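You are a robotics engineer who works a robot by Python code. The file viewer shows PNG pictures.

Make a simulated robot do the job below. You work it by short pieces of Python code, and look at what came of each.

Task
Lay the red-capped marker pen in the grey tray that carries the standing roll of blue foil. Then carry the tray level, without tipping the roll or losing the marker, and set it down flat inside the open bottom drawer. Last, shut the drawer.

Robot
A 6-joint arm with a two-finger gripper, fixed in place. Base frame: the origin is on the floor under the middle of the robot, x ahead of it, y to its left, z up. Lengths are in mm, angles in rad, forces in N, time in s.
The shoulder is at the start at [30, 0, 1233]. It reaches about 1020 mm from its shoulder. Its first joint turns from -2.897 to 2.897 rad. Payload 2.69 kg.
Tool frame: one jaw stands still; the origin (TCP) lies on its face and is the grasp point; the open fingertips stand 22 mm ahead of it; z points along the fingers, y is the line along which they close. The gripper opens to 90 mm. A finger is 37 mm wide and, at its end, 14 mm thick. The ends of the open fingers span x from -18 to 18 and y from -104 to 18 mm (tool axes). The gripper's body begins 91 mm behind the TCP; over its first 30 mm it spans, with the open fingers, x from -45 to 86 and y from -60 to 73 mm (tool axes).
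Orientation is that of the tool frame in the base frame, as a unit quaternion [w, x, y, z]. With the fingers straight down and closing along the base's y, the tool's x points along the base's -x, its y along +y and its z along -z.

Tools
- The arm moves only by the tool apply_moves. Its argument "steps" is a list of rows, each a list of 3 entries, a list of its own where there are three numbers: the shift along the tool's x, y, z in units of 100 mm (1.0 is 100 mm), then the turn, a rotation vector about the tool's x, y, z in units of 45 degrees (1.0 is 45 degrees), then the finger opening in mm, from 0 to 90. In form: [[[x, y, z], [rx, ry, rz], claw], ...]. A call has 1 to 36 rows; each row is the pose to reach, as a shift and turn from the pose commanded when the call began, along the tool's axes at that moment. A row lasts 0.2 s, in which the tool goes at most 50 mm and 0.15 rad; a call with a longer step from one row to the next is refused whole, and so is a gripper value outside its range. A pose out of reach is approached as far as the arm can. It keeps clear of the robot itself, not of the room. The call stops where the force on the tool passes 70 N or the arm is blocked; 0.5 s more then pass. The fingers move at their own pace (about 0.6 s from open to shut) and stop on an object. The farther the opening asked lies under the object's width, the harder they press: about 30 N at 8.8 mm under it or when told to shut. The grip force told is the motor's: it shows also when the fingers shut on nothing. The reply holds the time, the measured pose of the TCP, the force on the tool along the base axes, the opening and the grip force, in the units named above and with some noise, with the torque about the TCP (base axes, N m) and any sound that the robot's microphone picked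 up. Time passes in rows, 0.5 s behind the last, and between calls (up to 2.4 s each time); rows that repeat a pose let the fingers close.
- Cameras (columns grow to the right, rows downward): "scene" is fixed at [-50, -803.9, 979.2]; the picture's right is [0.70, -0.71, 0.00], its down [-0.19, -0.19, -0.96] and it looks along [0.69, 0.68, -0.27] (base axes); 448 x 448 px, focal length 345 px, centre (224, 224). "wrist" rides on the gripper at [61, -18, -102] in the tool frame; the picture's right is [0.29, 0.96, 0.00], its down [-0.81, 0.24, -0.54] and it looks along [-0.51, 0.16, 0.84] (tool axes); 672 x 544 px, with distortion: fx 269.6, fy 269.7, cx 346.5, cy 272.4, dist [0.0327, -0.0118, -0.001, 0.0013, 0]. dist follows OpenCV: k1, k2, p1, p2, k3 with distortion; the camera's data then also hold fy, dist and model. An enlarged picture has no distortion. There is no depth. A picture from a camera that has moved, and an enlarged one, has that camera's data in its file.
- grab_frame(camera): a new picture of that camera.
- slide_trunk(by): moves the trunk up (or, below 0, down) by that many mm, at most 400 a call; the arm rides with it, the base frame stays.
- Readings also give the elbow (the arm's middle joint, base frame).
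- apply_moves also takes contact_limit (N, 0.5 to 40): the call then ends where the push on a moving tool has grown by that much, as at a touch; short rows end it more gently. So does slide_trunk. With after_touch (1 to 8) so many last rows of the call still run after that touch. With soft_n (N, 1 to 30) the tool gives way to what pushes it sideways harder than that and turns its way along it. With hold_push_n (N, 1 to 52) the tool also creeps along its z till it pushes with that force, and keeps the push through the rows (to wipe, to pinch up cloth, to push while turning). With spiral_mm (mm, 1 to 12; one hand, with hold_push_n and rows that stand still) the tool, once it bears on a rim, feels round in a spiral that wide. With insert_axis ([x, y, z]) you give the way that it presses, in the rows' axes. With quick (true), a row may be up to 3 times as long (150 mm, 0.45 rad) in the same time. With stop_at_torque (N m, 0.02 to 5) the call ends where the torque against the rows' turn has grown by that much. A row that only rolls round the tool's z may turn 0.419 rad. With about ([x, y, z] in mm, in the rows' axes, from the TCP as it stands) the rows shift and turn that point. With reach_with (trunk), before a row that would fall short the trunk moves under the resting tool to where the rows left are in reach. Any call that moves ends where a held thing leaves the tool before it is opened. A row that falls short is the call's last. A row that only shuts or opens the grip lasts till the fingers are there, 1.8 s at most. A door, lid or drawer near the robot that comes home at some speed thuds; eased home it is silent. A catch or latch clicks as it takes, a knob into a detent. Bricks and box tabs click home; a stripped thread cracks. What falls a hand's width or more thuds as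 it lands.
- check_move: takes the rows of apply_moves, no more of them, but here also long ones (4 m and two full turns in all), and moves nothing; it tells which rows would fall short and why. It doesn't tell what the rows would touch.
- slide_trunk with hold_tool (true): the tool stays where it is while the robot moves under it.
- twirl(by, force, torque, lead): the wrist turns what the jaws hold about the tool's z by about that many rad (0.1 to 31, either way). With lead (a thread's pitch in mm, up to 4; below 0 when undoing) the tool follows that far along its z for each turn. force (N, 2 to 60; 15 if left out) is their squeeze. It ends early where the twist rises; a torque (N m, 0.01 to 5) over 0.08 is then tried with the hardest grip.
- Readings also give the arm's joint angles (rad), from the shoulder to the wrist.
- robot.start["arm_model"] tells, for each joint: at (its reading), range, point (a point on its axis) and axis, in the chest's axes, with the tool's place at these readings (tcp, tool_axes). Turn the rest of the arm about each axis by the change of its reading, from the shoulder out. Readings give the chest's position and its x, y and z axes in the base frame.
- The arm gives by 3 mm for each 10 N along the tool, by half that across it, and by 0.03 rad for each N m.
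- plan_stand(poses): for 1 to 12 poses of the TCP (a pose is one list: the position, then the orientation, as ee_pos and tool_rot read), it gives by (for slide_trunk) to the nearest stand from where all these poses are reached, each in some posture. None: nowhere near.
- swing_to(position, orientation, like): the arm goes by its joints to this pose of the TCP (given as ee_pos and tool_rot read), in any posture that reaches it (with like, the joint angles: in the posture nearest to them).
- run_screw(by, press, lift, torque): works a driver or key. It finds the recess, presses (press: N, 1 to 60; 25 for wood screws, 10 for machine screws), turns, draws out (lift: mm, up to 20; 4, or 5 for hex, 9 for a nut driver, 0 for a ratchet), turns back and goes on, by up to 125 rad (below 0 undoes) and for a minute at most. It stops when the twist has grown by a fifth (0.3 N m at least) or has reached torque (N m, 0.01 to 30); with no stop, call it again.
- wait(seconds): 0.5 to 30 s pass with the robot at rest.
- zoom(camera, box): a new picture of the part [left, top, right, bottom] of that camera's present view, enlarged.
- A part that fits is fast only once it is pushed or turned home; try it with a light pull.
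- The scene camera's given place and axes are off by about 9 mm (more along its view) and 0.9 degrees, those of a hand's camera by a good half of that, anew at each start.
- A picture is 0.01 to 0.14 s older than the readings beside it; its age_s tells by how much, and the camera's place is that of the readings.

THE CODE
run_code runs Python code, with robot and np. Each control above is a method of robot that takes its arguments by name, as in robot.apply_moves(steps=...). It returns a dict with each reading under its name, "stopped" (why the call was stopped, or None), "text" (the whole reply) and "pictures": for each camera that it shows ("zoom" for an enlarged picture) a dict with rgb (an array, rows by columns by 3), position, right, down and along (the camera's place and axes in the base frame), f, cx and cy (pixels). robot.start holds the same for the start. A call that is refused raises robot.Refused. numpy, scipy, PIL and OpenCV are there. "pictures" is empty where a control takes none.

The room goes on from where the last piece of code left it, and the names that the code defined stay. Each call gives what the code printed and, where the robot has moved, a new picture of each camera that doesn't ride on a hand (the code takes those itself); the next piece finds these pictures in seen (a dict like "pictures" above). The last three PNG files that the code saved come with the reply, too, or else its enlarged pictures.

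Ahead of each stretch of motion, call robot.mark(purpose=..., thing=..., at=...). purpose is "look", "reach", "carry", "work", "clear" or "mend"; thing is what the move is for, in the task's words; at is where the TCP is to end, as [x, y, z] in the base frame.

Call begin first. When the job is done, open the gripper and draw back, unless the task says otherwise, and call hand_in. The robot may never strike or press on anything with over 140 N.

Request:
begin()

```text
The code runs in /workdir/runs/start0.
t: 0.0
ee_pos: [385.0, 236.7, 1140.2]
tool_rot: [-0.001, 0.001, 1.0, -0.001]
contact_force: [-0.5, -0.5, -0.8]
ft_torque: [0.01, -0.01, 0.0]
width: 90.3
gripper_force: 0.0
joint angles: [-0.588, 0.236, 0.0, 2.124, 0.0, 0.78, 0.59]
elbow: [139.3, 73.3, 1617.0]
trunk travel left (down, up): [-301.0, 239.0]
chest position: [3.4, 1.8, 1231.9]
chest axes: [[1.0, 0.0, -0.002], [0.0, 1.0, -0.0011], [0.002, 0.0011, 1.0]]
at 0 s; pictures: scene
```

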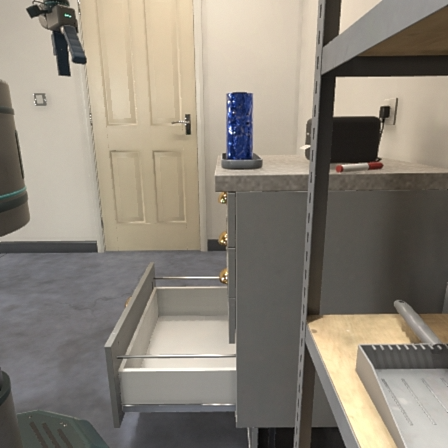

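```python
from PIL import Image
import json
print({k:v for k,v in robot.start.items() if k not in ('pictures',)})
def save(p,name): Image.fromarray(np.asarray(p['rgb']).astype('uint8')).save(name)
w=robot.grab_frame(camera='wrist')
print(w.keys(), w['text'])
w0=w['pictures']['wrist']; print({k:v for k,v in w0.items() if k!='rgb'})
save(w0,'w0.png')
s0=robot.start['pictures']['scene']; print({k:v for k,v in s0.items() if k!='rgb'})
z=robot.zoom(camera='scene',box=[200,80,300,180]); z1=z['pictures']['zoom']; save(z1,'z1.png'); print({k:v for k,v in z1.items() if k!='rgb'}, z1['rgb'].shape)
z=robot.zoom(camera='scene',box=[90,250,270,430]); z2=z['pictures']['zoom']; save(z2,'z2.png')
```

```text
{'stopped': None, 'text': 't: 0.0\nee_pos: [385.0, 236.7, 1140.2]\ntool_rot: [-0.001, 0.001, 1.0, -0.001]\ncontact_force: [-0.5, -0.5, -0.8]\nft_torque: [0.01, -0.01, 0.0]\nwidth: 90.3\ngripper_force: 0.0\njoint angles: [-0.588, 0.236, 0.0, 2.124, 0.0, 0.78, 0.59]\nelbow: [139.3, 73.3, 1617.0]\ntrunk travel left (down, up): [-301.0, 239.0]\nchest position: [3.4, 1.8, 1231.9]\nchest axes: [[1.0, 0.0, -0.002], [0.0, 1.0, -0.0011], [0.002, 0.0011, 1.0]]', 't': 0.0, 'ee_pos': [385.0, 236.7, 1140.2], 'tool_rot': [-0.001, 0.001, 1.0, -0.001], 'contact_force': [-0.5, -0.5, -0.8], 'ft_torque': [0.01, -0.01, 0.0], 'width': 90.3, 'gripper_force': 0.0, 'joint angles': [-0.588, 0.236, 0.0, 2.124, 0.0, 0.78, 0.59], 'elbow': [139.3, 73.3, 1617.0], 'trunk travel left (down, up)': [-301.0, 239.0], 'chest position': [3.4, 1.8, 1231.9], 'chest axes': [[1.0, 0.0, -0.002], [0.0, 1.0, -0.0011], [0.002, 0.0011, 1.0]], 'arm_model': {'at': [-0.5887, 0.23614, 0.0, 2.12459, -0.00087, 0.77981, 0.58905], 'range': [[-2.86234, 2.86234], [-1.46608, 2.05949], [0.0, 0.0], [0.03491, 2.56563], [-2.86234, 2.86234], [-2.00713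, 2.00713], [-3.00197, 3.00197]], 'point': [[27.9, -1.1, -172.4], [27.5, -1.3, 0.7], [51.0, 14.4, 119.1], [137.7, 72.3, 386.1], [231.3, 134.8, 329.1], [380.7, 234.5, 148.6], [380.9, 234.6, 78.6]], 'axis': [[0.002, 0.0011, -1.0], [-0.5552, 0.8317, -0.0002], [0.0, 0.0, 0.0], [-0.5552, 0.8317, -0.0002], [0.5868, 0.3915, -0.7088], [-0.5557, 0.8314, -0.0008], [0.0031, 0.0011, -1.0]], 'slides': [False, False, False, False, False, False, False], 'tcp': [381.4, 234.7, -89.4], 'tool_axes': [[-1.0, -0.0001, -0.0031], [-0.0001, 1.0, 0.0011], [0.0031, 0.0011, -1.0]]}}
dict_keys(['stopped', 'text', 'taken', 'pictures']) taken
{'position': array([ 324.8,  217.2, 1242.6]), 'right': array([-0.2897,  0.9572, -0.001 ]), 'down': array([0.8094, 0.2455, 0.5336]), 'along': array([ 0.5109,  0.1538, -0.8457]), 'f': 269.6, 'cx': 346.5, 'cy': 272.4, 'fy': 269.7, 'dist': array([ 0.0327, -0.0118, -0.001 ,  0.0013,  0.    ]), 'model': 'radial', 'age_s': 0.062}
{'position': array([ -50. , -803.9,  979.2]), 'right': array([ 0.7019, -0.7122,  0.    ]), 'down': array([-0.1896, -0.1868, -0.9639]), 'along': array([ 0.6866,  0.6766, -0.2662]), 'f': 345.1, 'cx': 224.0, 'cy': 224.0, 'age_s': 0.09}
{'position': array([ -50. , -803.9,  979.2]), 'right': array([ 0.7019, -0.7122,  0.    ]), 'down': array([-0.1896, -0.1868, -0.9639]), 'along': array([ 0.6866,  0.6766, -0.2662]), 'f': 1546.1, 'cx': 107.5, 'cy': 645.1, 'age_s': 0.09} (448, 448, 3)
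at 0 s; pictures: w0.png, z1.png, z2.png
```

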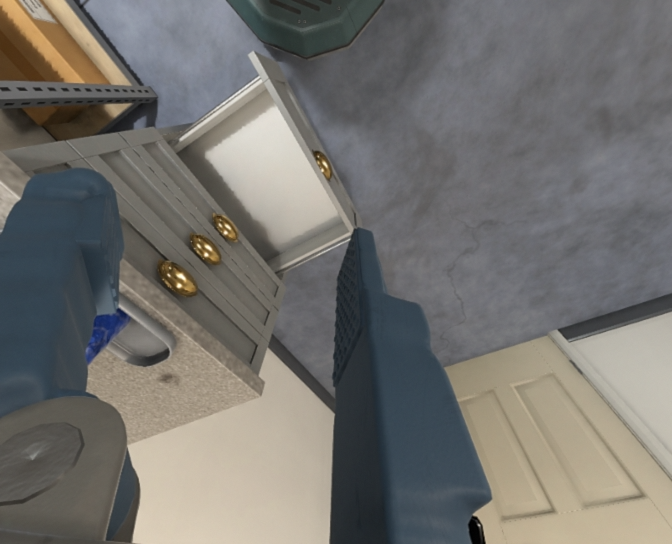

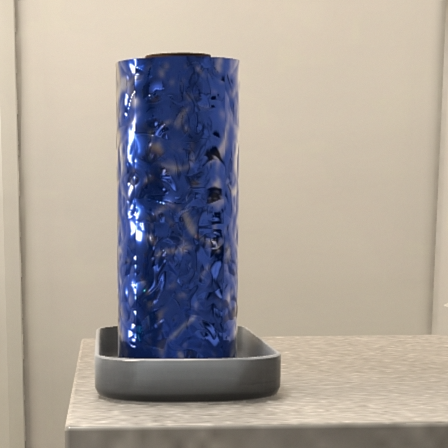

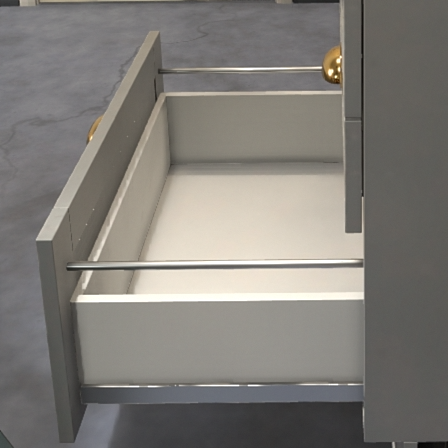

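```python
import cv2
from scipy.spatial.transform import Rotation as Rot
np.set_printoptions(precision=3,suppress=True)
def ray(p,u,v):
    if 'dist' in p and p.get('dist') is not None:
        K=np.array([[p['f'],0,p['cx']],[0,p.get('fy',p['f']),p['cy']],[0,0,1.]])
        x,y=cv2.undistortPointsIter(np.array([[[u,v]]],float),K,np.array(p['dist'],float),None,None,(cv2.TERM_CRITERIA_COUNT|cv2.TERM_CRITERIA_EPS,100,1e-9))[0,0]
    else:
        x,y=(u-p['cx'])/p['f'],(v-p['cy'])/p.get('fy',p['f'])
    d=x*np.array(p['right'])+y*np.array(p['down'])+np.array(p['along'])
    return np.array(p['position'],float),d/np.linalg.norm(d)
def proj(p,X):
    d=np.array(X,float)-p['position']; x,y,z=d@p['right'],d@p['down'],d@p['along']; x/=z;y/=z
    if p.get('dist') is not None:
        k1,k2,p1,p2,k3=p['dist']; r=x*x+y*y; k=1+k1*r+k2*r*r+k3*r**3
        x,y=x*k+2*p1*x*y+p2*(r+2*x*x), y*k+p1*(r+2*y*y)+2*p2*x*y
    return np.array([p['f']*x+p['cx'],p.get('fy',p['f'])*y+p['cy']])
def tri(*rs):
    A=np.zeros((3,3));b=np.zeros(3)
    for o,d in rs:
        M=np.eye(3)-np.outer(d,d);A+=M;b+=M@o
    X=np.linalg.solve(A,b)
    return X,[round(float(np.linalg.norm(np.cross(X-o,d))),1) for o,d in rs]
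def atz(r,z):
    o,d=r; return o+d*(z-o[2])/d[2]
def zoom(cam,box,name=None,scale=1):
    p=robot.zoom(camera=cam,box=list(box))['pictures']['zoom']
    if name:
        im=Image.fromarray(np.asarray(p['rgb']).astype('uint8'))
        if scale!=1: im=im.resize((im.width*scale,im.height*scale),Image.LANCZOS)
        im.save(name)
    return p
zA=zoom('wrist',[160,40,400,280],'a.png'); print({k:v for k,v in zA.items() if k!='rgb'},zA['rgb'].shape)
zB=zoom('wrist',[70,230,290,450],'b.png')
zC=zoom('scene',[295,100,405,210],'c.png')
```

```text
{'position': array([ 324.8,  217.2, 1242.6]), 'right': array([-0.29 ,  0.957, -0.001]), 'down': array([0.809, 0.245, 0.534]), 'along': array([ 0.511,  0.154, -0.846]), 'f': 623.0, 'cx': 487.6, 'cy': 526.1, 'age_s': 0.062} (544, 672, 3)
at 0 s; pictures: a.png, b.png, c.png
```

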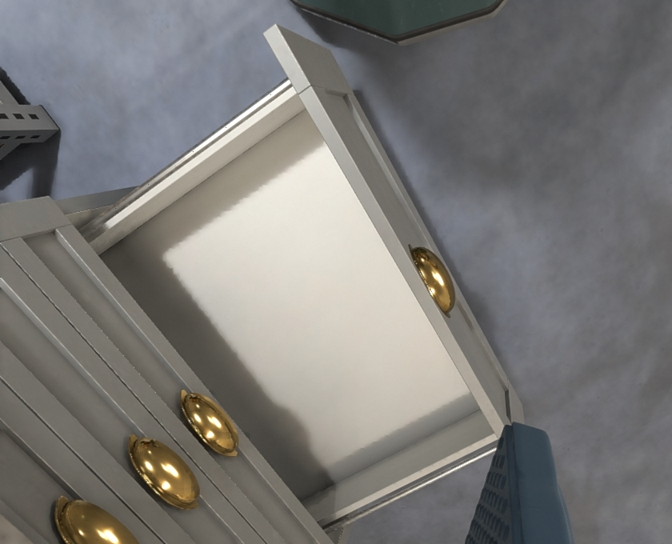

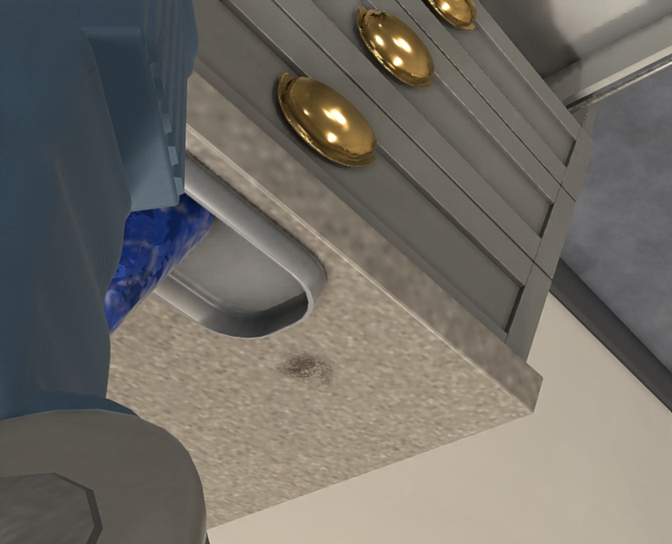

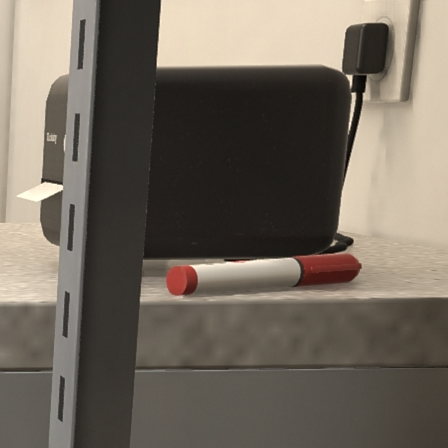

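```python
print('counter far front top corner',tri(ray(zB,533,413),ray(z1,81,339)))
print('drawer front near top outer',tri(ray(zA,277,24),ray(z2,36,240)))
print('drawer front near top inner',tri(ray(zA,263,33),ray(z2,52,240)))
print('drawer front far top inner',tri(ray(zA,499,437),ray(z2,159,31)))
print('handle top',tri(ray(zB,328,120),ray(s0,224,198)))
print('handle 2',tri(ray(zB,396,46),ray(s0,224,239)))
print('handle 3',tri(ray(zA,210,423),ray(s0,224,276)))
for zc in (860,870,880,890):
    print(zc,'corner near',atz(ray(z1,66,428),zc),'far',atz(ray(z1,81,339),zc),atz(ray(zB,533,413),zc),'marker',atz(ray(zC,181,280),zc+9),atz(ray(zC,358,266),zc+9))
zD=zoom('scene',[200,140,448,388],'a.png',2)
zE=zoom('scene',[260,0,448,188],'b.png',2)
zF=zoom('wrist',[0,40,200,240],'c.png')
```

```text
counter far front top corner (array([926.736, 194.072, 873.437]), [2.8, 2.8])
drawer front near top outer (array([295.791, -18.925, 421.973]), [1.1, 1.1])
drawer front near top inner (array([307.424, -31.819, 422.523]), [1.1, 1.1])
drawer front far top inner (array([674.213, 329.17 , 448.906]), [14.1, 14.1])
handle top (array([732.439, -32.763, 763.01 ]), [0.1, 0.1])
handle 2 (array([731.984, -34.427, 625.004]), [1.0, 1.0])
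handle 3 (array([731.403, -34.602, 491.262]), [0.6, 0.6])
860 corner near [ 582.554 -146.237  860.   ] far [1076.292  344.034  860.   ] [943.479 194.499 860.   ] marker [ 887.361 -342.745  869.   ] [1072.604 -394.08   869.   ]
870 corner near [ 529.487 -201.41   870.   ] far [981.804 247.731 870.   ] [927.308 195.093 870.   ] marker [ 802.301 -384.592  879.   ] [ 970.734 -431.268  879.   ]
880 corner near [ 476.421 -256.583  880.   ] far [887.317 151.427 880.   ] [911.138 195.686 880.   ] marker [ 717.241 -426.439  889.   ] [ 868.864 -468.457  889.   ]
890 corner near [ 423.354 -311.756  890.   ] far [792.829  55.124 890.   ] [894.968 196.279 890.   ] marker [ 632.181 -468.286  899.   ] [ 766.995 -505.646  899.   ]
at 0 s; pictures: a.png, b.png, c.png
```

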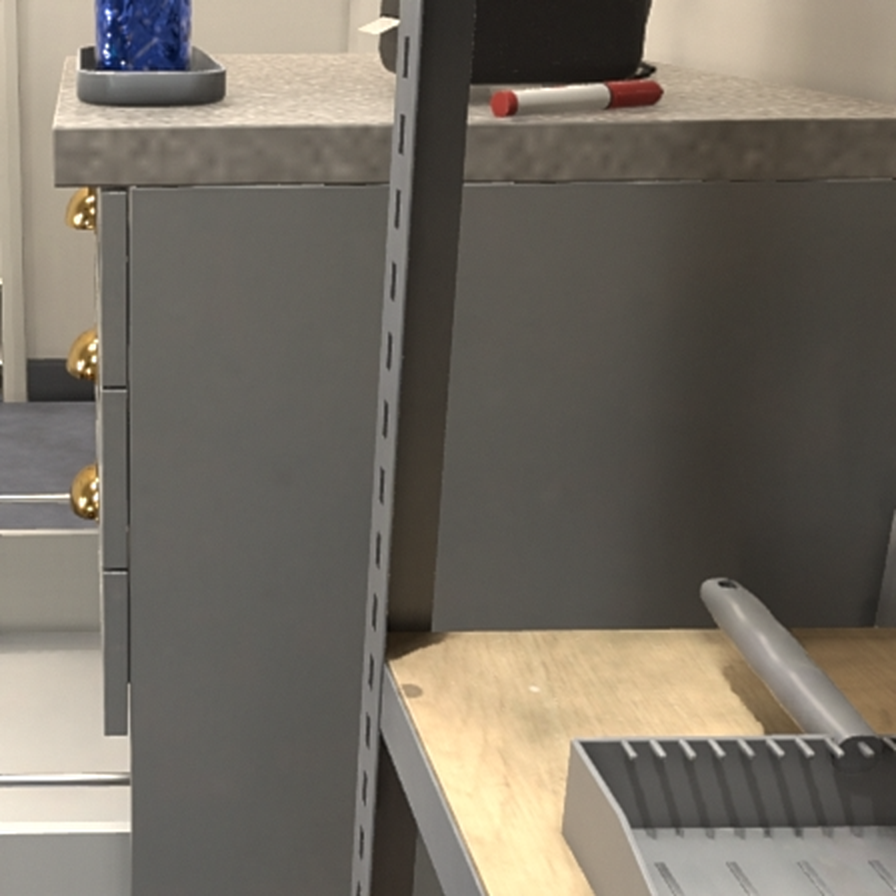

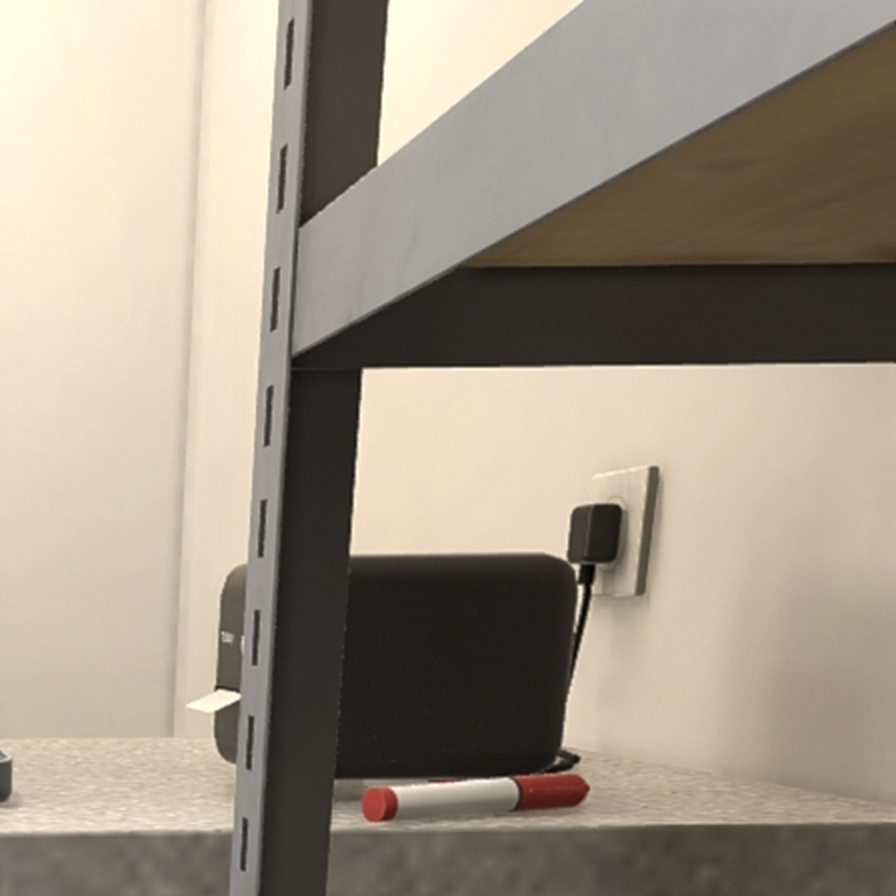

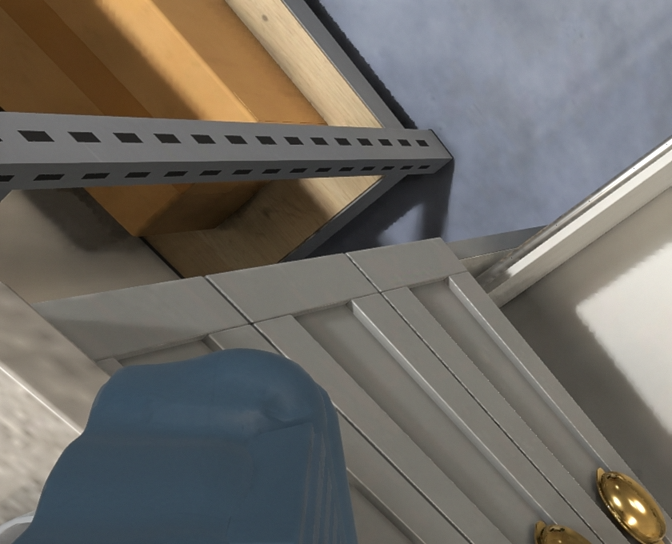

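```python
print('post foot',atz(ray(zF,453,158),0),atz(ray(zF,432,129),0),atz(ray(zF,440,173),0))
# counter front edge direction in wrist picture
a=atz(ray(zB,533,413),872);b=atz(ray(zB,190,124),872);c=atz(ray(zF,0,367),872);d=atz(ray(zF,80,432),872)
print(a,b,c,d,np.degrees(np.arctan2(*(a-c)[1::-1])))
print('drawer front',atz(ray(zA,263,33),422),atz(ray(zA,499,437),422))
print('tray near bottom',atz(ray(z1,97,392),872),atz(ray(z1,190,401),872),atz(ray(z1,280,392),872))
print('tray far rim',[atz(ray(zB,*q),895) for q in [(310,295),(290,328),(250,338),(215,330),(160,295),(190,187),(260,246)]])
print('drawer floor far corner',tri(ray(zA,472,392),ray(z2,170,164)))
print('drawer floor',[ (z,atz(ray(z2,170,164),z),atz(ray(z2,340,162),z), atz(ray(zA,472,392),z),atz(ray(zA,305,499),z),atz(ray(zA,305,109),z)) for z in (170,190,210)])
am=robot.start['arm_model']
P0=np.array(am['point']);AX=np.array(am['axis']);Q0=np.array(am['at']);T0=np.array(am['tcp']);R0=np.array(am['tool_axes']).T
RNG=np.array(am['range'])
def fk(q,chest=np.array([3.4,1.8,1231.9])):
    R=np.eye(3);t=np.zeros(3);pts=[]
    for i in range(7):
        pts.append(R@P0[i]+t+chest)
        if i==2: continue
        Ri=Rot.from_rotvec(AX[i]/np.linalg.norm(AX[i])*(q[i]-Q0[i])).as_matrix()
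        ti=P0[i]-Ri@P0[i]
        t=R@ti+t;R=R@Ri
    return R@T0+t+chest,R@R0,np.array(pts)
print(fk(Q0))
print(np.linalg.norm(P0[3]-P0[1]),np.linalg.norm(P0[5]-P0[3]),np.linalg.norm(T0-P0[5]))
```

```text
post foot [ 528.265 -475.152    0.   ] [ 500.556 -501.04     0.   ] [ 552.865 -494.049    0.   ]
[924.074 195.211 872.   ] [669.67  -63.693 872.   ] [ 539.722 -204.484  872.   ] [ 564.811 -177.542  872.   ] 46.12107847657831
drawer front [308.427 -32.405 422.   ] [671.754 338.421 422.   ]
tray near bottom [654.931 -99.814 872.   ] [ 658.899 -175.763  872.   ] [ 737.084 -183.173  872.   ]
tray far rim [array([788.431,  19.029, 895.   ]), array([831.731,   2.725, 895.   ]), array([853.262, -27.903, 895.   ]), array([851.113, -53.073, 895.   ]), array([820.912, -87.864, 895.   ]), array([702.758, -52.892, 895.   ]), array([746.175, -12.68 , 895.   ])]
drawer floor far corner (array([684.785, 301.117, 221.523]), [5.7, 5.7])
drawer floor [(170, array([727.695, 376.08 , 170.   ]), array([947.668, 162.74 , 170.   ]), array([708.859, 303.17 , 170.   ]), array([1017.051,   47.494,  170.   ]), array([372.885, -42.435, 170.   ])), (190, array([708.473, 346.915, 190.   ]), array([923.01 , 138.849, 190.   ]), array([701.698, 301.567, 190.   ]), array([1004.143,   50.658,  190.   ]), array([371.988, -37.594, 190.   ])), (210, array([689.252, 317.751, 210.   ]), array([898.352, 114.957, 210.   ]), array([694.537, 299.964, 210.   ]), array([991.235,  53.822, 210.   ]), array([371.092, -32.753, 210.   ]))]
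(array([ 384.8,  236.5, 1142.5]), array([[-1.   , -0.   ,  0.003],
       [-0.   ,  1.   ,  0.001],
       [-0.003,  0.001, -1.   ]]), array([[  31.3,    0.7, 1059.5],
       [  30.9,    0.5, 1232.6],
       [  54.4,   16.2, 1351. ],
       [ 141.1,   74.1, 1618. ],
       [ 234.7,  136.6, 1561. ],
       [ 384.1,  236.3, 1380.5],
       [ 384.3,  236.4, 1310.5]]))
407.5465126829084 376.5157234432581 238.00111344277363
at 0 s; pictures: none, as the robot has not moved
```

```python
zG=zoom('scene',[10,0,110,100],'a.png',2)
TH=np.radians(45.8);uu=np.array([np.cos(TH),np.sin(TH),0]);nn=np.array([np.sin(TH),-np.cos(TH),0]);kk=np.array([0,0,1.])
def C(U,N,z): return U*uu+N*nn+z*kk
def UN(X): return np.array([X@uu,X@nn,X[2]])
def ori(xaz,tilt=0,side=0):
    # tool x azimuth (deg); tilt>0: fingers lean toward -x (camera underneath)
    a=np.radians(xaz);x=np.array([np.cos(a),np.sin(a),0]);z=-kk;y=np.cross(z,x)
    return np.c_[x,y,z]@Rot.from_rotvec([0,-np.radians(tilt),0]).as_matrix()@Rot.from_rotvec([np.radians(side),0,0]).as_matrix()
def q2R(q): return Rot.from_quat([q[1],q[2],q[3],q[0]]).as_matrix()
def R2q(R): q=Rot.from_matrix(R).as_quat(); return [float(q[3]),float(q[0]),float(q[1]),float(q[2])]
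Rs=q2R(robot.start['tool_rot']);ps=np.array(robot.start['ee_pos'])
camT={k:Rs.T@w0[k] for k in('right','down','along')};camP=Rs.T@(w0['position']-ps)
def vcam(p,R):
    c={k:v for k,v in w0.items() if k!='rgb'};c['position']=p+R@camP
    for k in camT:c[k]=R@camT[k]
    return c
from scipy.optimize import least_squares
def ik(p,R,q0,chest=np.array([3.4,1.8,1231.9])):
    idx=[0,1,3,4,5,6]
    def f(x):
        q=np.zeros(7);q[idx]=x;P,RR,_=fk(q,chest)
        return np.r_[P-p,300*Rot.from_matrix(RR@R.T).as_rotvec()]
    r=least_squares(f,np.array(q0)[idx],bounds=(RNG[idx,0],RNG[idx,1]));q=np.zeros(7);q[idx]=r.x
    return q,np.linalg.norm(r.fun)
pts={'t1':C(333,542,898),'t2':C(333,650,898),'t3':C(582,650,898),'t4':C(582,542,898),'rolltop':C(390,592,1065),'m1':np.array([760,-405,884]),'m2':np.array([920,-450,884])}
for p,xa,t in [((520,20,1140),175,10),((570,-100,1140),172,17),((610,-200,1130),170,22),((650,-280,1110),166,28),((760,-405,1010),164,36)]:
    c=vcam(np.array(p,float),ori(xa,t));print(p,{k:proj(c,v).round().tolist() for k,v in pts.items()},ik(np.array(p,float),ori(xa,t),Q0))
for t in (30,35,40,45): print(t,ik(np.array([830,-425,903.]),ori(164,t),Q0))
```

```text
(520, 20, 1140) {'t1': [221.0, 180.0], 't2': [173.0, 219.0], 't3': [289.0, 314.0], 't4': [334.0, 294.0], 'rolltop': [170.0, 319.0], 'm1': [57.0, 222.0], 'm2': [73.0, 288.0]} (array([-0.052,  0.294,  0.   ,  2.059, -0.043,  0.618,  0.172]), np.float64(1.4702668519321904e-13))
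(570, -100, 1140) {'t1': [326.0, 138.0], 't2': [266.0, 186.0], 't3': [369.0, 284.0], 't4': [422.0, 263.0], 'rolltop': [302.0, 292.0], 'm1': [146.0, 194.0], 'm2': [156.0, 261.0]} (array([ 0.19 ,  0.364,  0.   ,  1.971,  0.027,  0.512, -0.073]), np.float64(4.903787411976159e-12))
(610, -200, 1130) {'t1': [435.0, 97.0], 't2': [349.0, 159.0], 't3': [440.0, 267.0], 't4': [510.0, 243.0], 'rolltop': [424.0, 281.0], 'm1': [212.0, 172.0], 'm2': [214.0, 244.0]} (array([ 0.36 ,  0.48 ,  0.   ,  1.833,  0.154,  0.456, -0.311]), np.float64(1.8462531842705808e-13))
(650, -280, 1110) {'t1': [589.0, 18.0], 't2': [444.0, 119.0], 't3': [527.0, 246.0], 't4': [631.0, 216.0], 'rolltop': [586.0, 276.0], 'm1': [271.0, 148.0], 'm2': [266.0, 228.0]} (array([ 0.46 ,  0.614,  0.   ,  1.692,  0.277,  0.371, -0.451]), np.float64(4.533693549532356e-13))
(760, -405, 1010) {'t1': [-169214728.0, 73029812.0], 't2': [778.0, 62.0], 't3': [805.0, 264.0], 't4': [574.0, 257.0], 'rolltop': [-8944096.0, -2180237.0], 'm1': [384.0, 85.0], 'm2': [333.0, 223.0]} (array([ 0.553,  1.068,  0.   ,  1.141, -2.676, -0.358,  2.478]), np.float64(8.89459643079935e-13))
30 (array([ 0.52 ,  1.634,  0.   ,  0.202,  0.165,  0.78 , -0.326]), np.float64(12.638668043463612))
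35 (array([ 0.531,  1.548,  0.   ,  0.415, -2.862, -0.593,  2.7  ]), np.float64(5.684973775867827))
40 (array([ 0.532,  1.489,  0.   ,  0.574, -2.747, -0.427,  2.583]), np.float64(7.947705933013052e-13))
45 (array([ 0.537,  1.445,  0.   ,  0.711, -2.444, -0.282,  2.278]), np.float64(9.455941875584267e-13))
at 0 s; pictures: a.png
```

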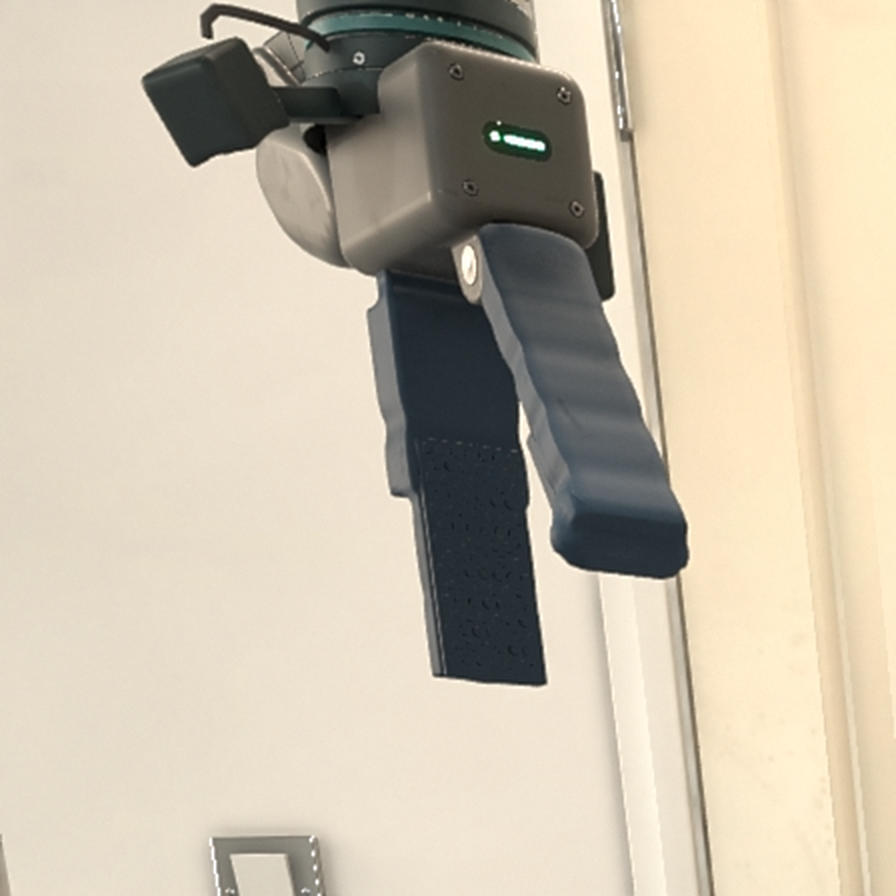

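```python
from scipy.spatial.transform import Slerp
from scipy.interpolate import CubicSpline, PchipInterpolator
cmd={'p':ps.copy(),'R':Rs.copy(),'w':90.}
def rows_of(poses):
    return [[(cmd['R'].T@(p-cmd['p'])/100).round(5).tolist(),(Rot.from_matrix(cmd['R'].T@R).as_rotvec()/(np.pi/4)).round(5).tolist(),round(float(w),1)] for p,R,w in poses]
def ease(t,a=0.3):
    # trapezoid with cosine ramps
    T=np.linspace(0,1,1001);v=np.where(T<a,.5-.5*np.cos(np.pi*T/a),np.where(T>1-a,.5-.5*np.cos(np.pi*(1-T)/a),1.))
    s=np.r_[0,np.cumsum((v[1:]+v[:-1])/2)];return np.interp(t,T,s/s[-1])
def path(wps,v=40,om=0.12,a=0.25,nmin=2):
    P=np.array([cmd['p']]+[w[0] for w in wps],float);Rr=Rot.from_matrix(np.array([cmd['R']]+[w[1] for w in wps]));W=np.array([cmd['w']]+[w[2] for w in wps],float)
    d=np.maximum(np.maximum(np.linalg.norm(np.diff(P,axis=0),axis=1)/v,(Rr[:-1].inv()*Rr[1:]).magnitude()/om),1e-3)
    S=np.r_[0,np.cumsum(d)];fp=PchipInterpolator(S,P);fr=Slerp(S,Rr)
    n=max(nmin,int(np.ceil(S[-1]/(1-a))))
    while True:
        s=np.clip(ease(np.arange(n+1)/n,a)*S[-1],0,S[-1]);pp=fp(s);rr=fr(s)
        if np.linalg.norm(np.diff(pp,axis=0),axis=1).max()<49 and (rr[:-1].inv()*rr[1:]).magnitude().max()<0.147:break
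        n+=1
    return [(pp[i],rr[i].as_matrix(),np.interp(s[i],S,W)) for i in range(1,n+1)]
last=None
def go(poses,**kw):
    global last
    r=robot.apply_moves(steps=rows_of(poses),**kw);last=r
    if r['stopped']: cmd.update(p=np.array(r['ee_pos']),R=q2R(r['tool_rot']),w=poses[-1][2])
    else: cmd.update(p=np.array(poses[-1][0],float),R=poses[-1][1].copy(),w=poses[-1][2])
    print(r['text']);print('stopped',r['stopped'],'err',np.array(r['ee_pos'])-cmd['p'],Rot.from_matrix(q2R(r['tool_rot'])@cmd['R'].T).as_rotvec(),'UN',UN(np.array(r['ee_pos'])))
    return r
def chk(poses): print(len(poses),robot.check_move(steps=rows_of(poses))['text'])
def wpic(name=None):
    p=robot.grab_frame(camera='wrist')['pictures']['wrist']
    if name: save(p,name)
    return p
A=np.array([515,25,1140.])
ps1=path([(A,ori(175,12),90)]);chk(ps1)
robot.mark(purpose='reach',thing='red-capped marker pen',at=[830,-425,903])
r=go(ps1)
w1=wpic('w.png');z3=zoom('wrist',[130,140,350,360],'a.png')
```

```text
9 every row is in reach
t: 2.3
ee_pos: [513.9, 24.3, 1139.4]
tool_rot: [0.104, 0.042, 0.994, -0.002]
contact_force: [0.1, 0.4, -0.2]
ft_torque: [0.03, -0.02, 0.0]
width: 90.3
gripper_force: 0.0
joint angles: [-0.065, 0.262, 0.0, 2.105, -0.049, 0.565, 0.188]
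elbow: [173.0, 10.0, 1611.9]
joints allow a turn about the tool's z of: [2.793, -3.142]
trunk travel left (down, up): [-301.0, 239.0]
chest position: [3.5, 1.2, 1231.5]
chest axes: [[1.0, 0.0, -0.0024], [0.0, 1.0, -0.0002], [0.0024, 0.0002, 1.0]]
stopped None err [-1.1 -0.7 -0.6] [0.005 0.001 0.003] UN [ 375.694  351.479 1139.4  ]
at 2 s; pictures: scene, w.png, a.png
```

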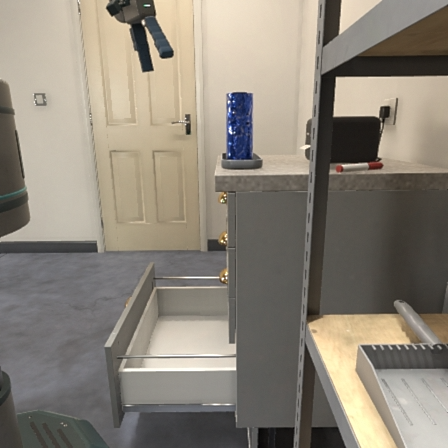

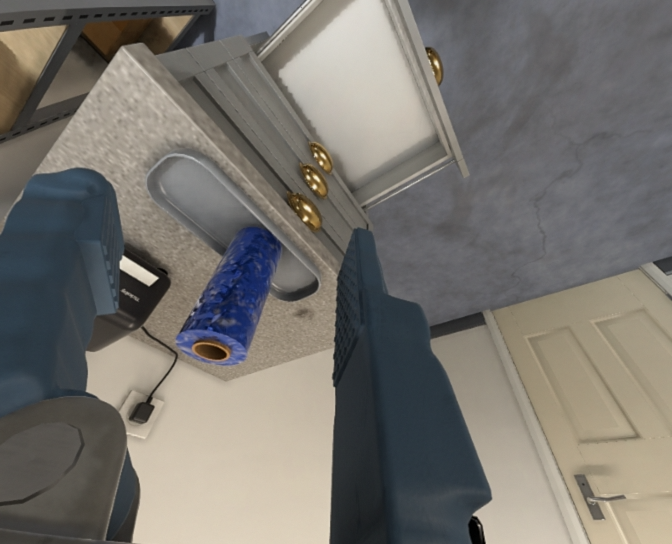

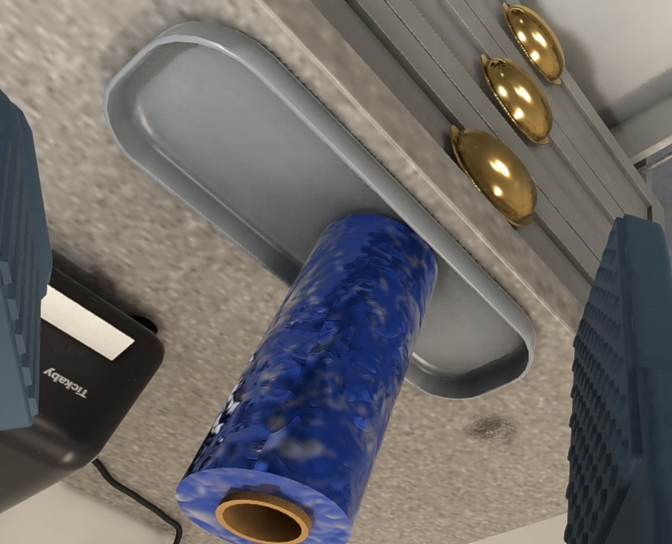

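```python
z4=zoom('wrist',[250,0,490,240],'a.png')
z5=zoom('wrist',[160,250,320,410],'b.png')
zH=zoom('scene',[85,0,185,100],'c.png',2)
X,e=tri(ray(zB,305,367),ray(z3,490,428));print('stain',X,e,UN(X))
X,e=tri(ray(w1,123,45),ray(z1,66,428));print('corner',X,e,UN(X))
X,e=tri(ray(z3,264,521),ray(z1,178,55));print('rolltop',X,e,UN(X))
X,e=tri(ray(z3,497,176),ray(zB,328,120));print('handle',X,e,UN(X))
for q in [(160,38),(125,62),(105,95),(108,128),(130,158),(200,215),(290,286),(200,38),(245,62),(330,137),(440,240),(515,320),(531,352),(520,380),(480,397),(440,397),(408,380)]:
    print(q,UN(atz(ray(z3,*q),897)))
```

```text
stain [928.882  -7.    863.35 ] [0.1, 0.1] [642.566 670.806 863.35 ]
corner [ 508.669 -225.825  875.361] [2.2, 2.2] [192.73  522.107 875.361]
rolltop [ 735.762  -91.981 1078.77 ] [1.8, 1.8] [ 447.005  591.601 1078.77 ]
handle [738.691 -36.713 755.32 ] [0.1, 0.1] [488.67 555.17 755.32]
(160, 38) [282.313 572.171 897.   ]
(125, 62) [278.985 599.539 897.   ]
(105, 95) [282.665 626.575 897.   ]
(108, 128) [293.904 644.479 897.   ]
(130, 158) [311.152 652.166 897.   ]
(200, 215) [357.034 652.973 897.   ]
(290, 286) [424.472 652.482 897.   ]
(200, 38) [293.667 554.771 897.   ]
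(245, 62) [313.826 545.914 897.   ]
(330, 137) [366.036 541.944 897.   ]
(440, 240) [450.55  538.945 897.   ]
(515, 320) [528.198 542.229 897.   ]
(531, 352) [558.865 552.421 897.   ]
(520, 380) [578.45  578.393 897.   ]
(480, 397) [577.937 617.852 897.   ]
(440, 397) [561.826 645.131 897.   ]
(408, 380) [534.385 652.454 897.   ]
at 2 s; pictures: a.png, b.png, c.png
```

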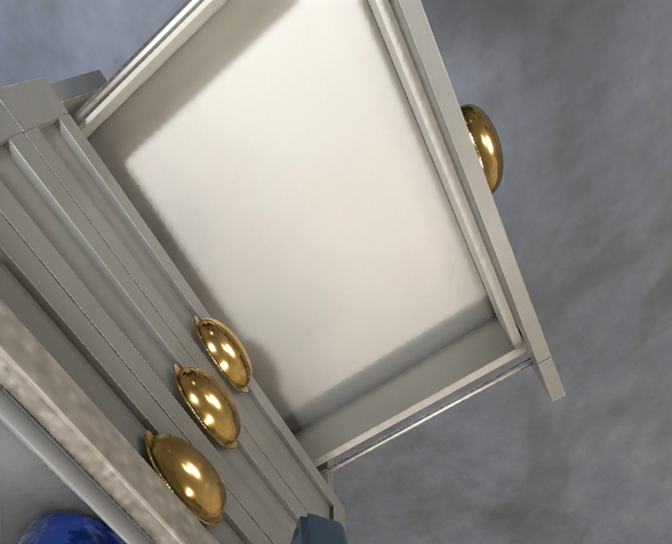

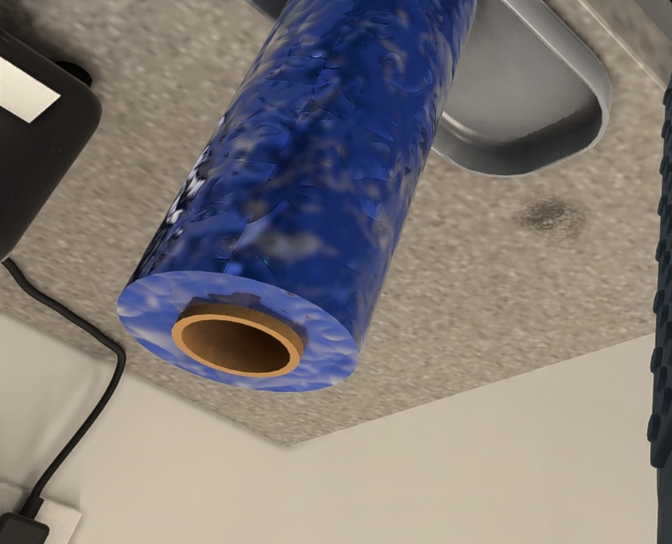

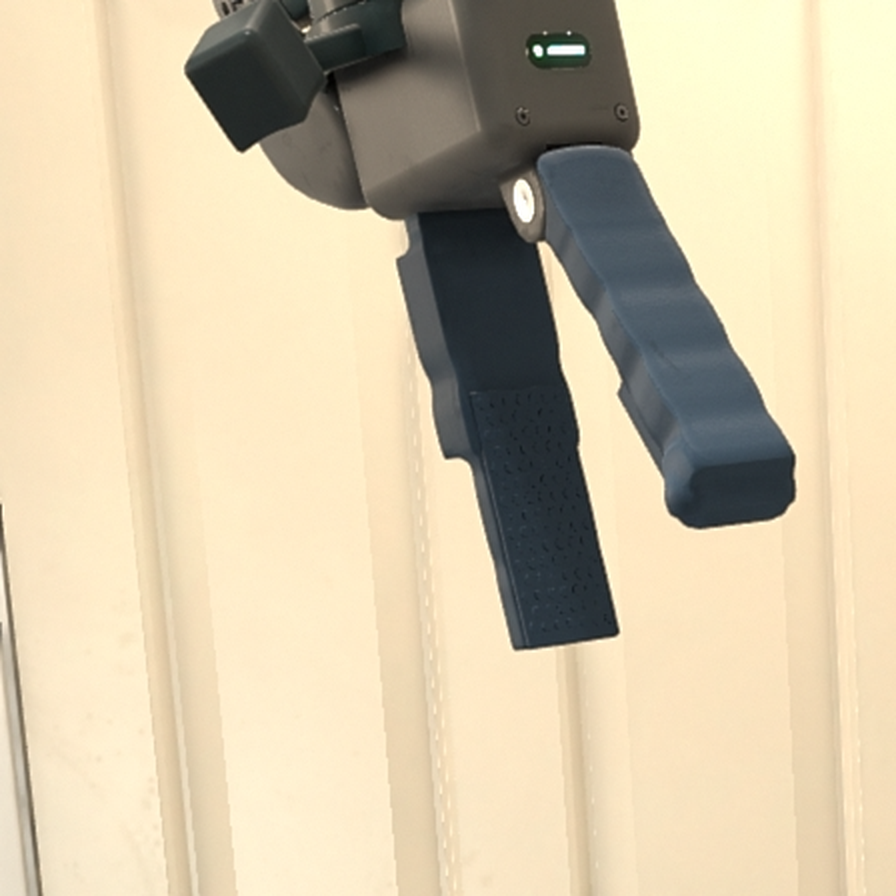

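```python
B=np.array([625,-225,1120.])
ps2=path([(B,ori(168,24),90)]);chk(ps2)
r=go(ps2)
w2=wpic('w.png');z6=zoom('wrist',[140,110,320,290],'a.png');z7=zoom('wrist',[300,0,600,300],'b.png')
```

```text
10 every row is in reach
t: 5.5
ee_pos: [625.0, -224.4, 1120.8]
tool_rot: [0.206, 0.1, 0.973, -0.02]
contact_force: [0.8, -0.4, 0.4]
ft_torque: [0.01, 0.01, -0.01]
width: 90.3
gripper_force: 0.0
joint angles: [0.391, 0.517, 0.0, 1.798, 0.194, 0.419, -0.346]
elbow: [247.7, -88.4, 1564.3]
joints allow a turn about the tool's z of: [3.316, -2.618]
trunk travel left (down, up): [-301.0, 239.0]
chest position: [3.1, -1.3, 1231.4]
chest axes: [[1.0, 0.0, -0.0029], [0.0, 1.0, 0.001], [0.0029, -0.001, 1.0]]
stopped None err [0.  0.6 0.8] [0.003 0.001 0.005] UN [ 274.853  604.513 1120.8  ]
at 6 s; pictures: scene, w.png, a.png, b.png
```

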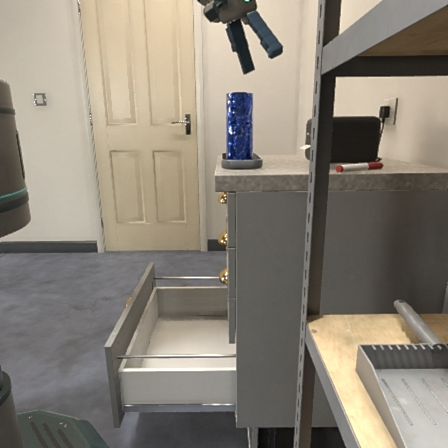

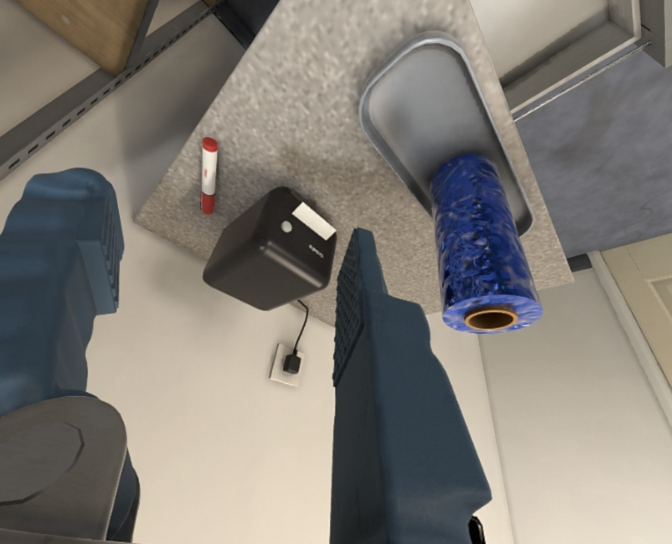

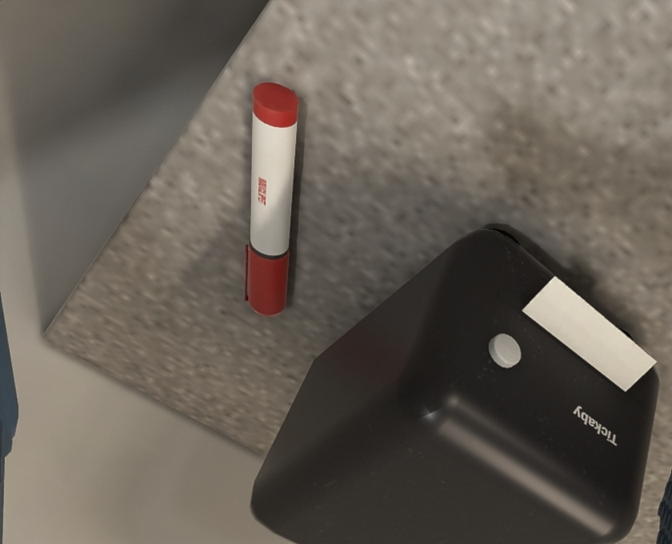

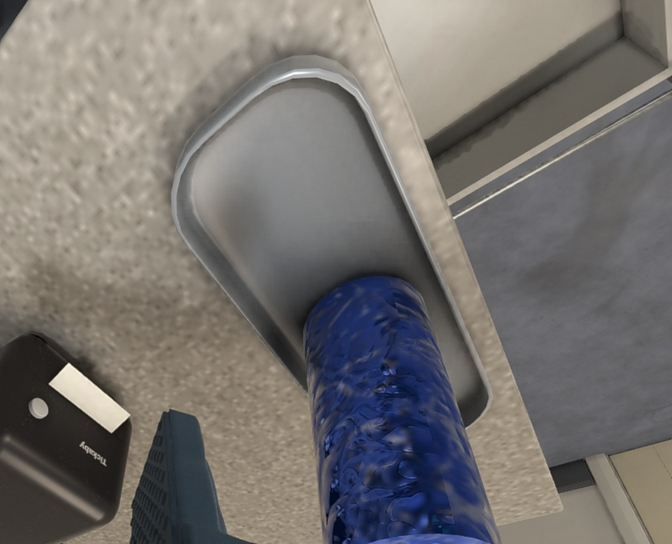

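```python
z8=zoom('wrist',[420,240,590,380],'a.png')
z9=zoom('wrist',[340,20,540,210],'b.png')
zI=zoom('scene',[190,0,290,100],'c.png',2)
def T(name,*rs):
    X,e=tri(*rs);print(name,X.round(1),e,UN(X).round(1));return X
T('label corner',ray(z3,113,360),ray(z6,626,391))
T('label corner2',ray(z3,135,339),ray(z6,656,362))
T('rolltop',ray(z5,237,345),ray(w2,491,319))
T('rolltop3',ray(z5,237,345),ray(w2,491,319),ray(z1,178,55))
T('counter far corner',ray(zB,533,413),ray(z7,563,515))
m1=T('marker butt',ray(z6,275,99),ray(zC,180,280))
m2=T('marker capline',ray(z6,269,250),ray(zC,298,272))
m3=T('marker tip',ray(z6,267,305),ray(zC,358,266))
```

```text
label corner [ 833.9 -266.   928.6] [0.2, 0.2] [390.7 783.2 928.6]
label corner2 [ 820.1 -252.9  919.1] [0.4, 0.4] [390.4 764.3 919.1]
rolltop [ 743.1  -94.1 1073.8] [0.1, 0.1] [ 450.6  598.3 1073.8]
rolltop3 [ 737.1  -94.1 1077.8] [2.2, 3.5, 2.9] [ 446.4  594.  1077.8]
counter far corner [937.  195.3 868.2] [3.6, 3.6] [793.2 535.6 868.2]
marker butt [ 728.3 -419.7  887. ] [0.9, 0.9] [206.9 814.7 887. ]
marker capline [ 812.1 -453.2  887.2] [1.7, 1.7] [241.3 898.1 887.2]
marker tip [ 853.9 -471.2  887.3] [4.0, 4.0] [257.5 940.7 887.3]
at 6 s; pictures: a.png, b.png, c.png
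```

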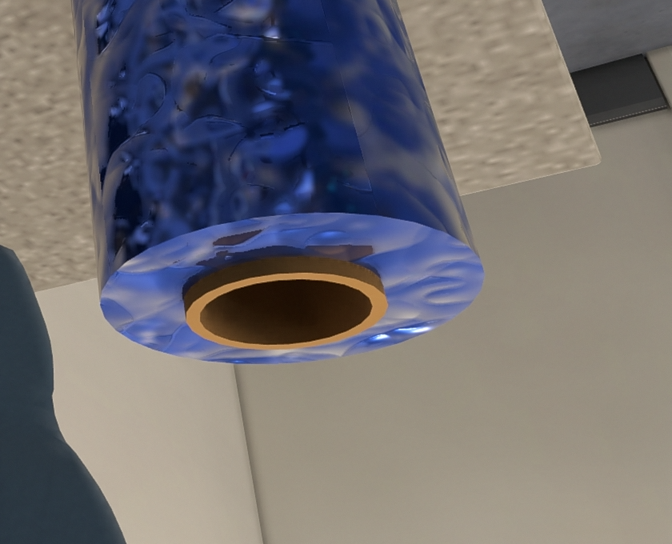

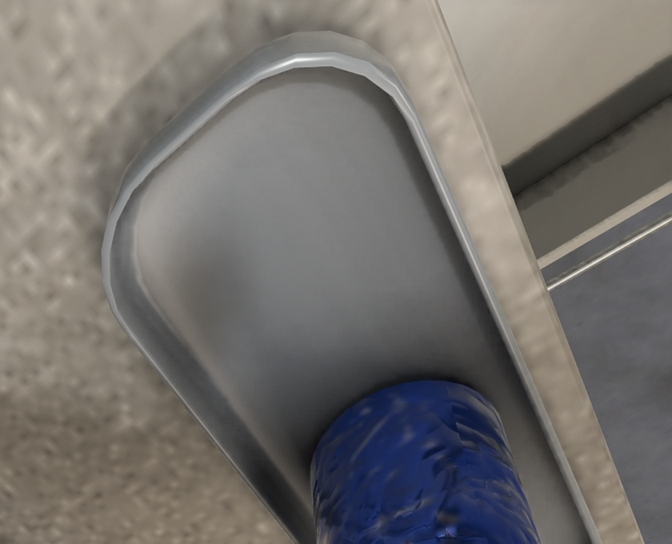

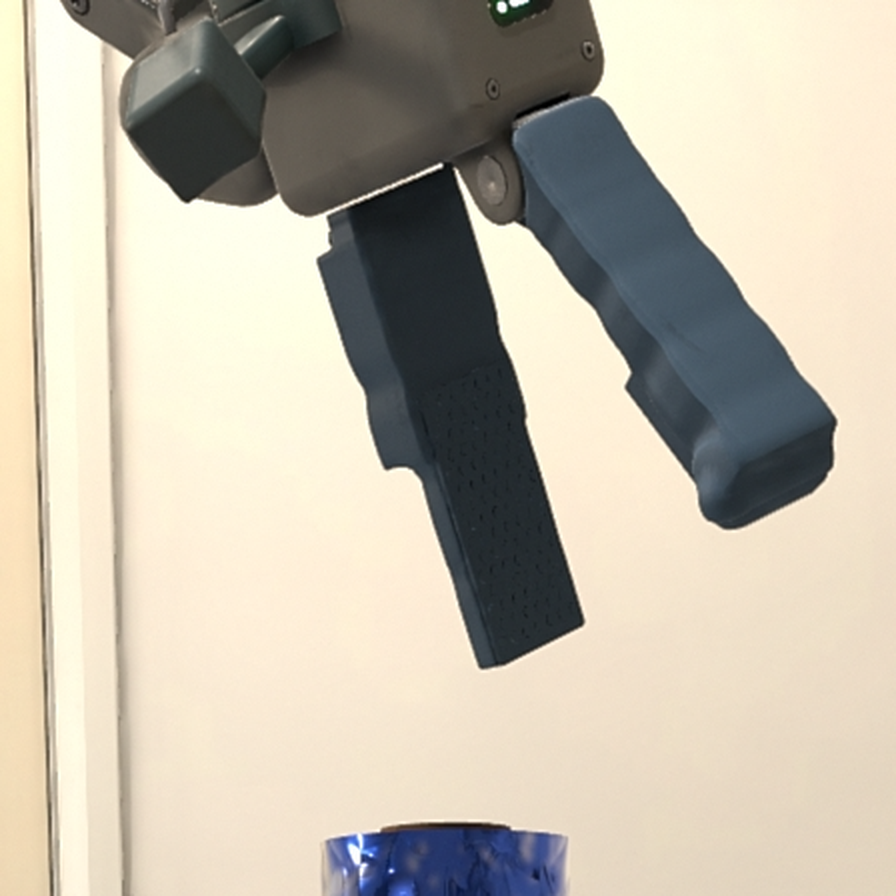

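```python
zT=zoom('wrist',[310,205,400,295],'a.png')
zM=zoom('wrist',[165,130,255,220],'b.png')
zN=zoom('scene',[325,135,395,205],'c.png',2)
def toolpose(c):
    Rc=np.c_[c['right'],c['down'],c['along']];U_,_,V_=np.linalg.svd(Rc);Rc=U_@V_
    Rt=np.c_[camT['right'],camT['down'],camT['along']];U_,_,V_=np.linalg.svd(Rt);Rt=U_@V_
    R=Rc@Rt.T;return c['position']-R@camP,R
p,R=toolpose(zT);print(p,camP)
for q in [(0,0,0),(18,0,22),(-18,0,22),(15,0,22),(-15,0,22),(18,8,22)]: print(q,proj(zT,p+R@np.array(q)), proj(zI,p+R@np.array(q))*2)
```

```text
[ 624.877 -225.092 1122.502] [  60.365  -19.825 -102.24 ]
(0, 0, 0) [302.925 391.66 ] [537.292 590.424]
(18, 0, 22) [367.62   61.278] [512.399 699.984]
(-18, 0, 22) [241.6   424.907] [610.964 651.073]
(15, 0, 22) [355.766  95.483] [520.736 695.847]
(-15, 0, 22) [250.891 398.098] [602.872 655.089]
(18, 8, 22) [462.268  89.132] [494.289 703.342]
at 6 s; pictures: a.png, b.png, c.png
```

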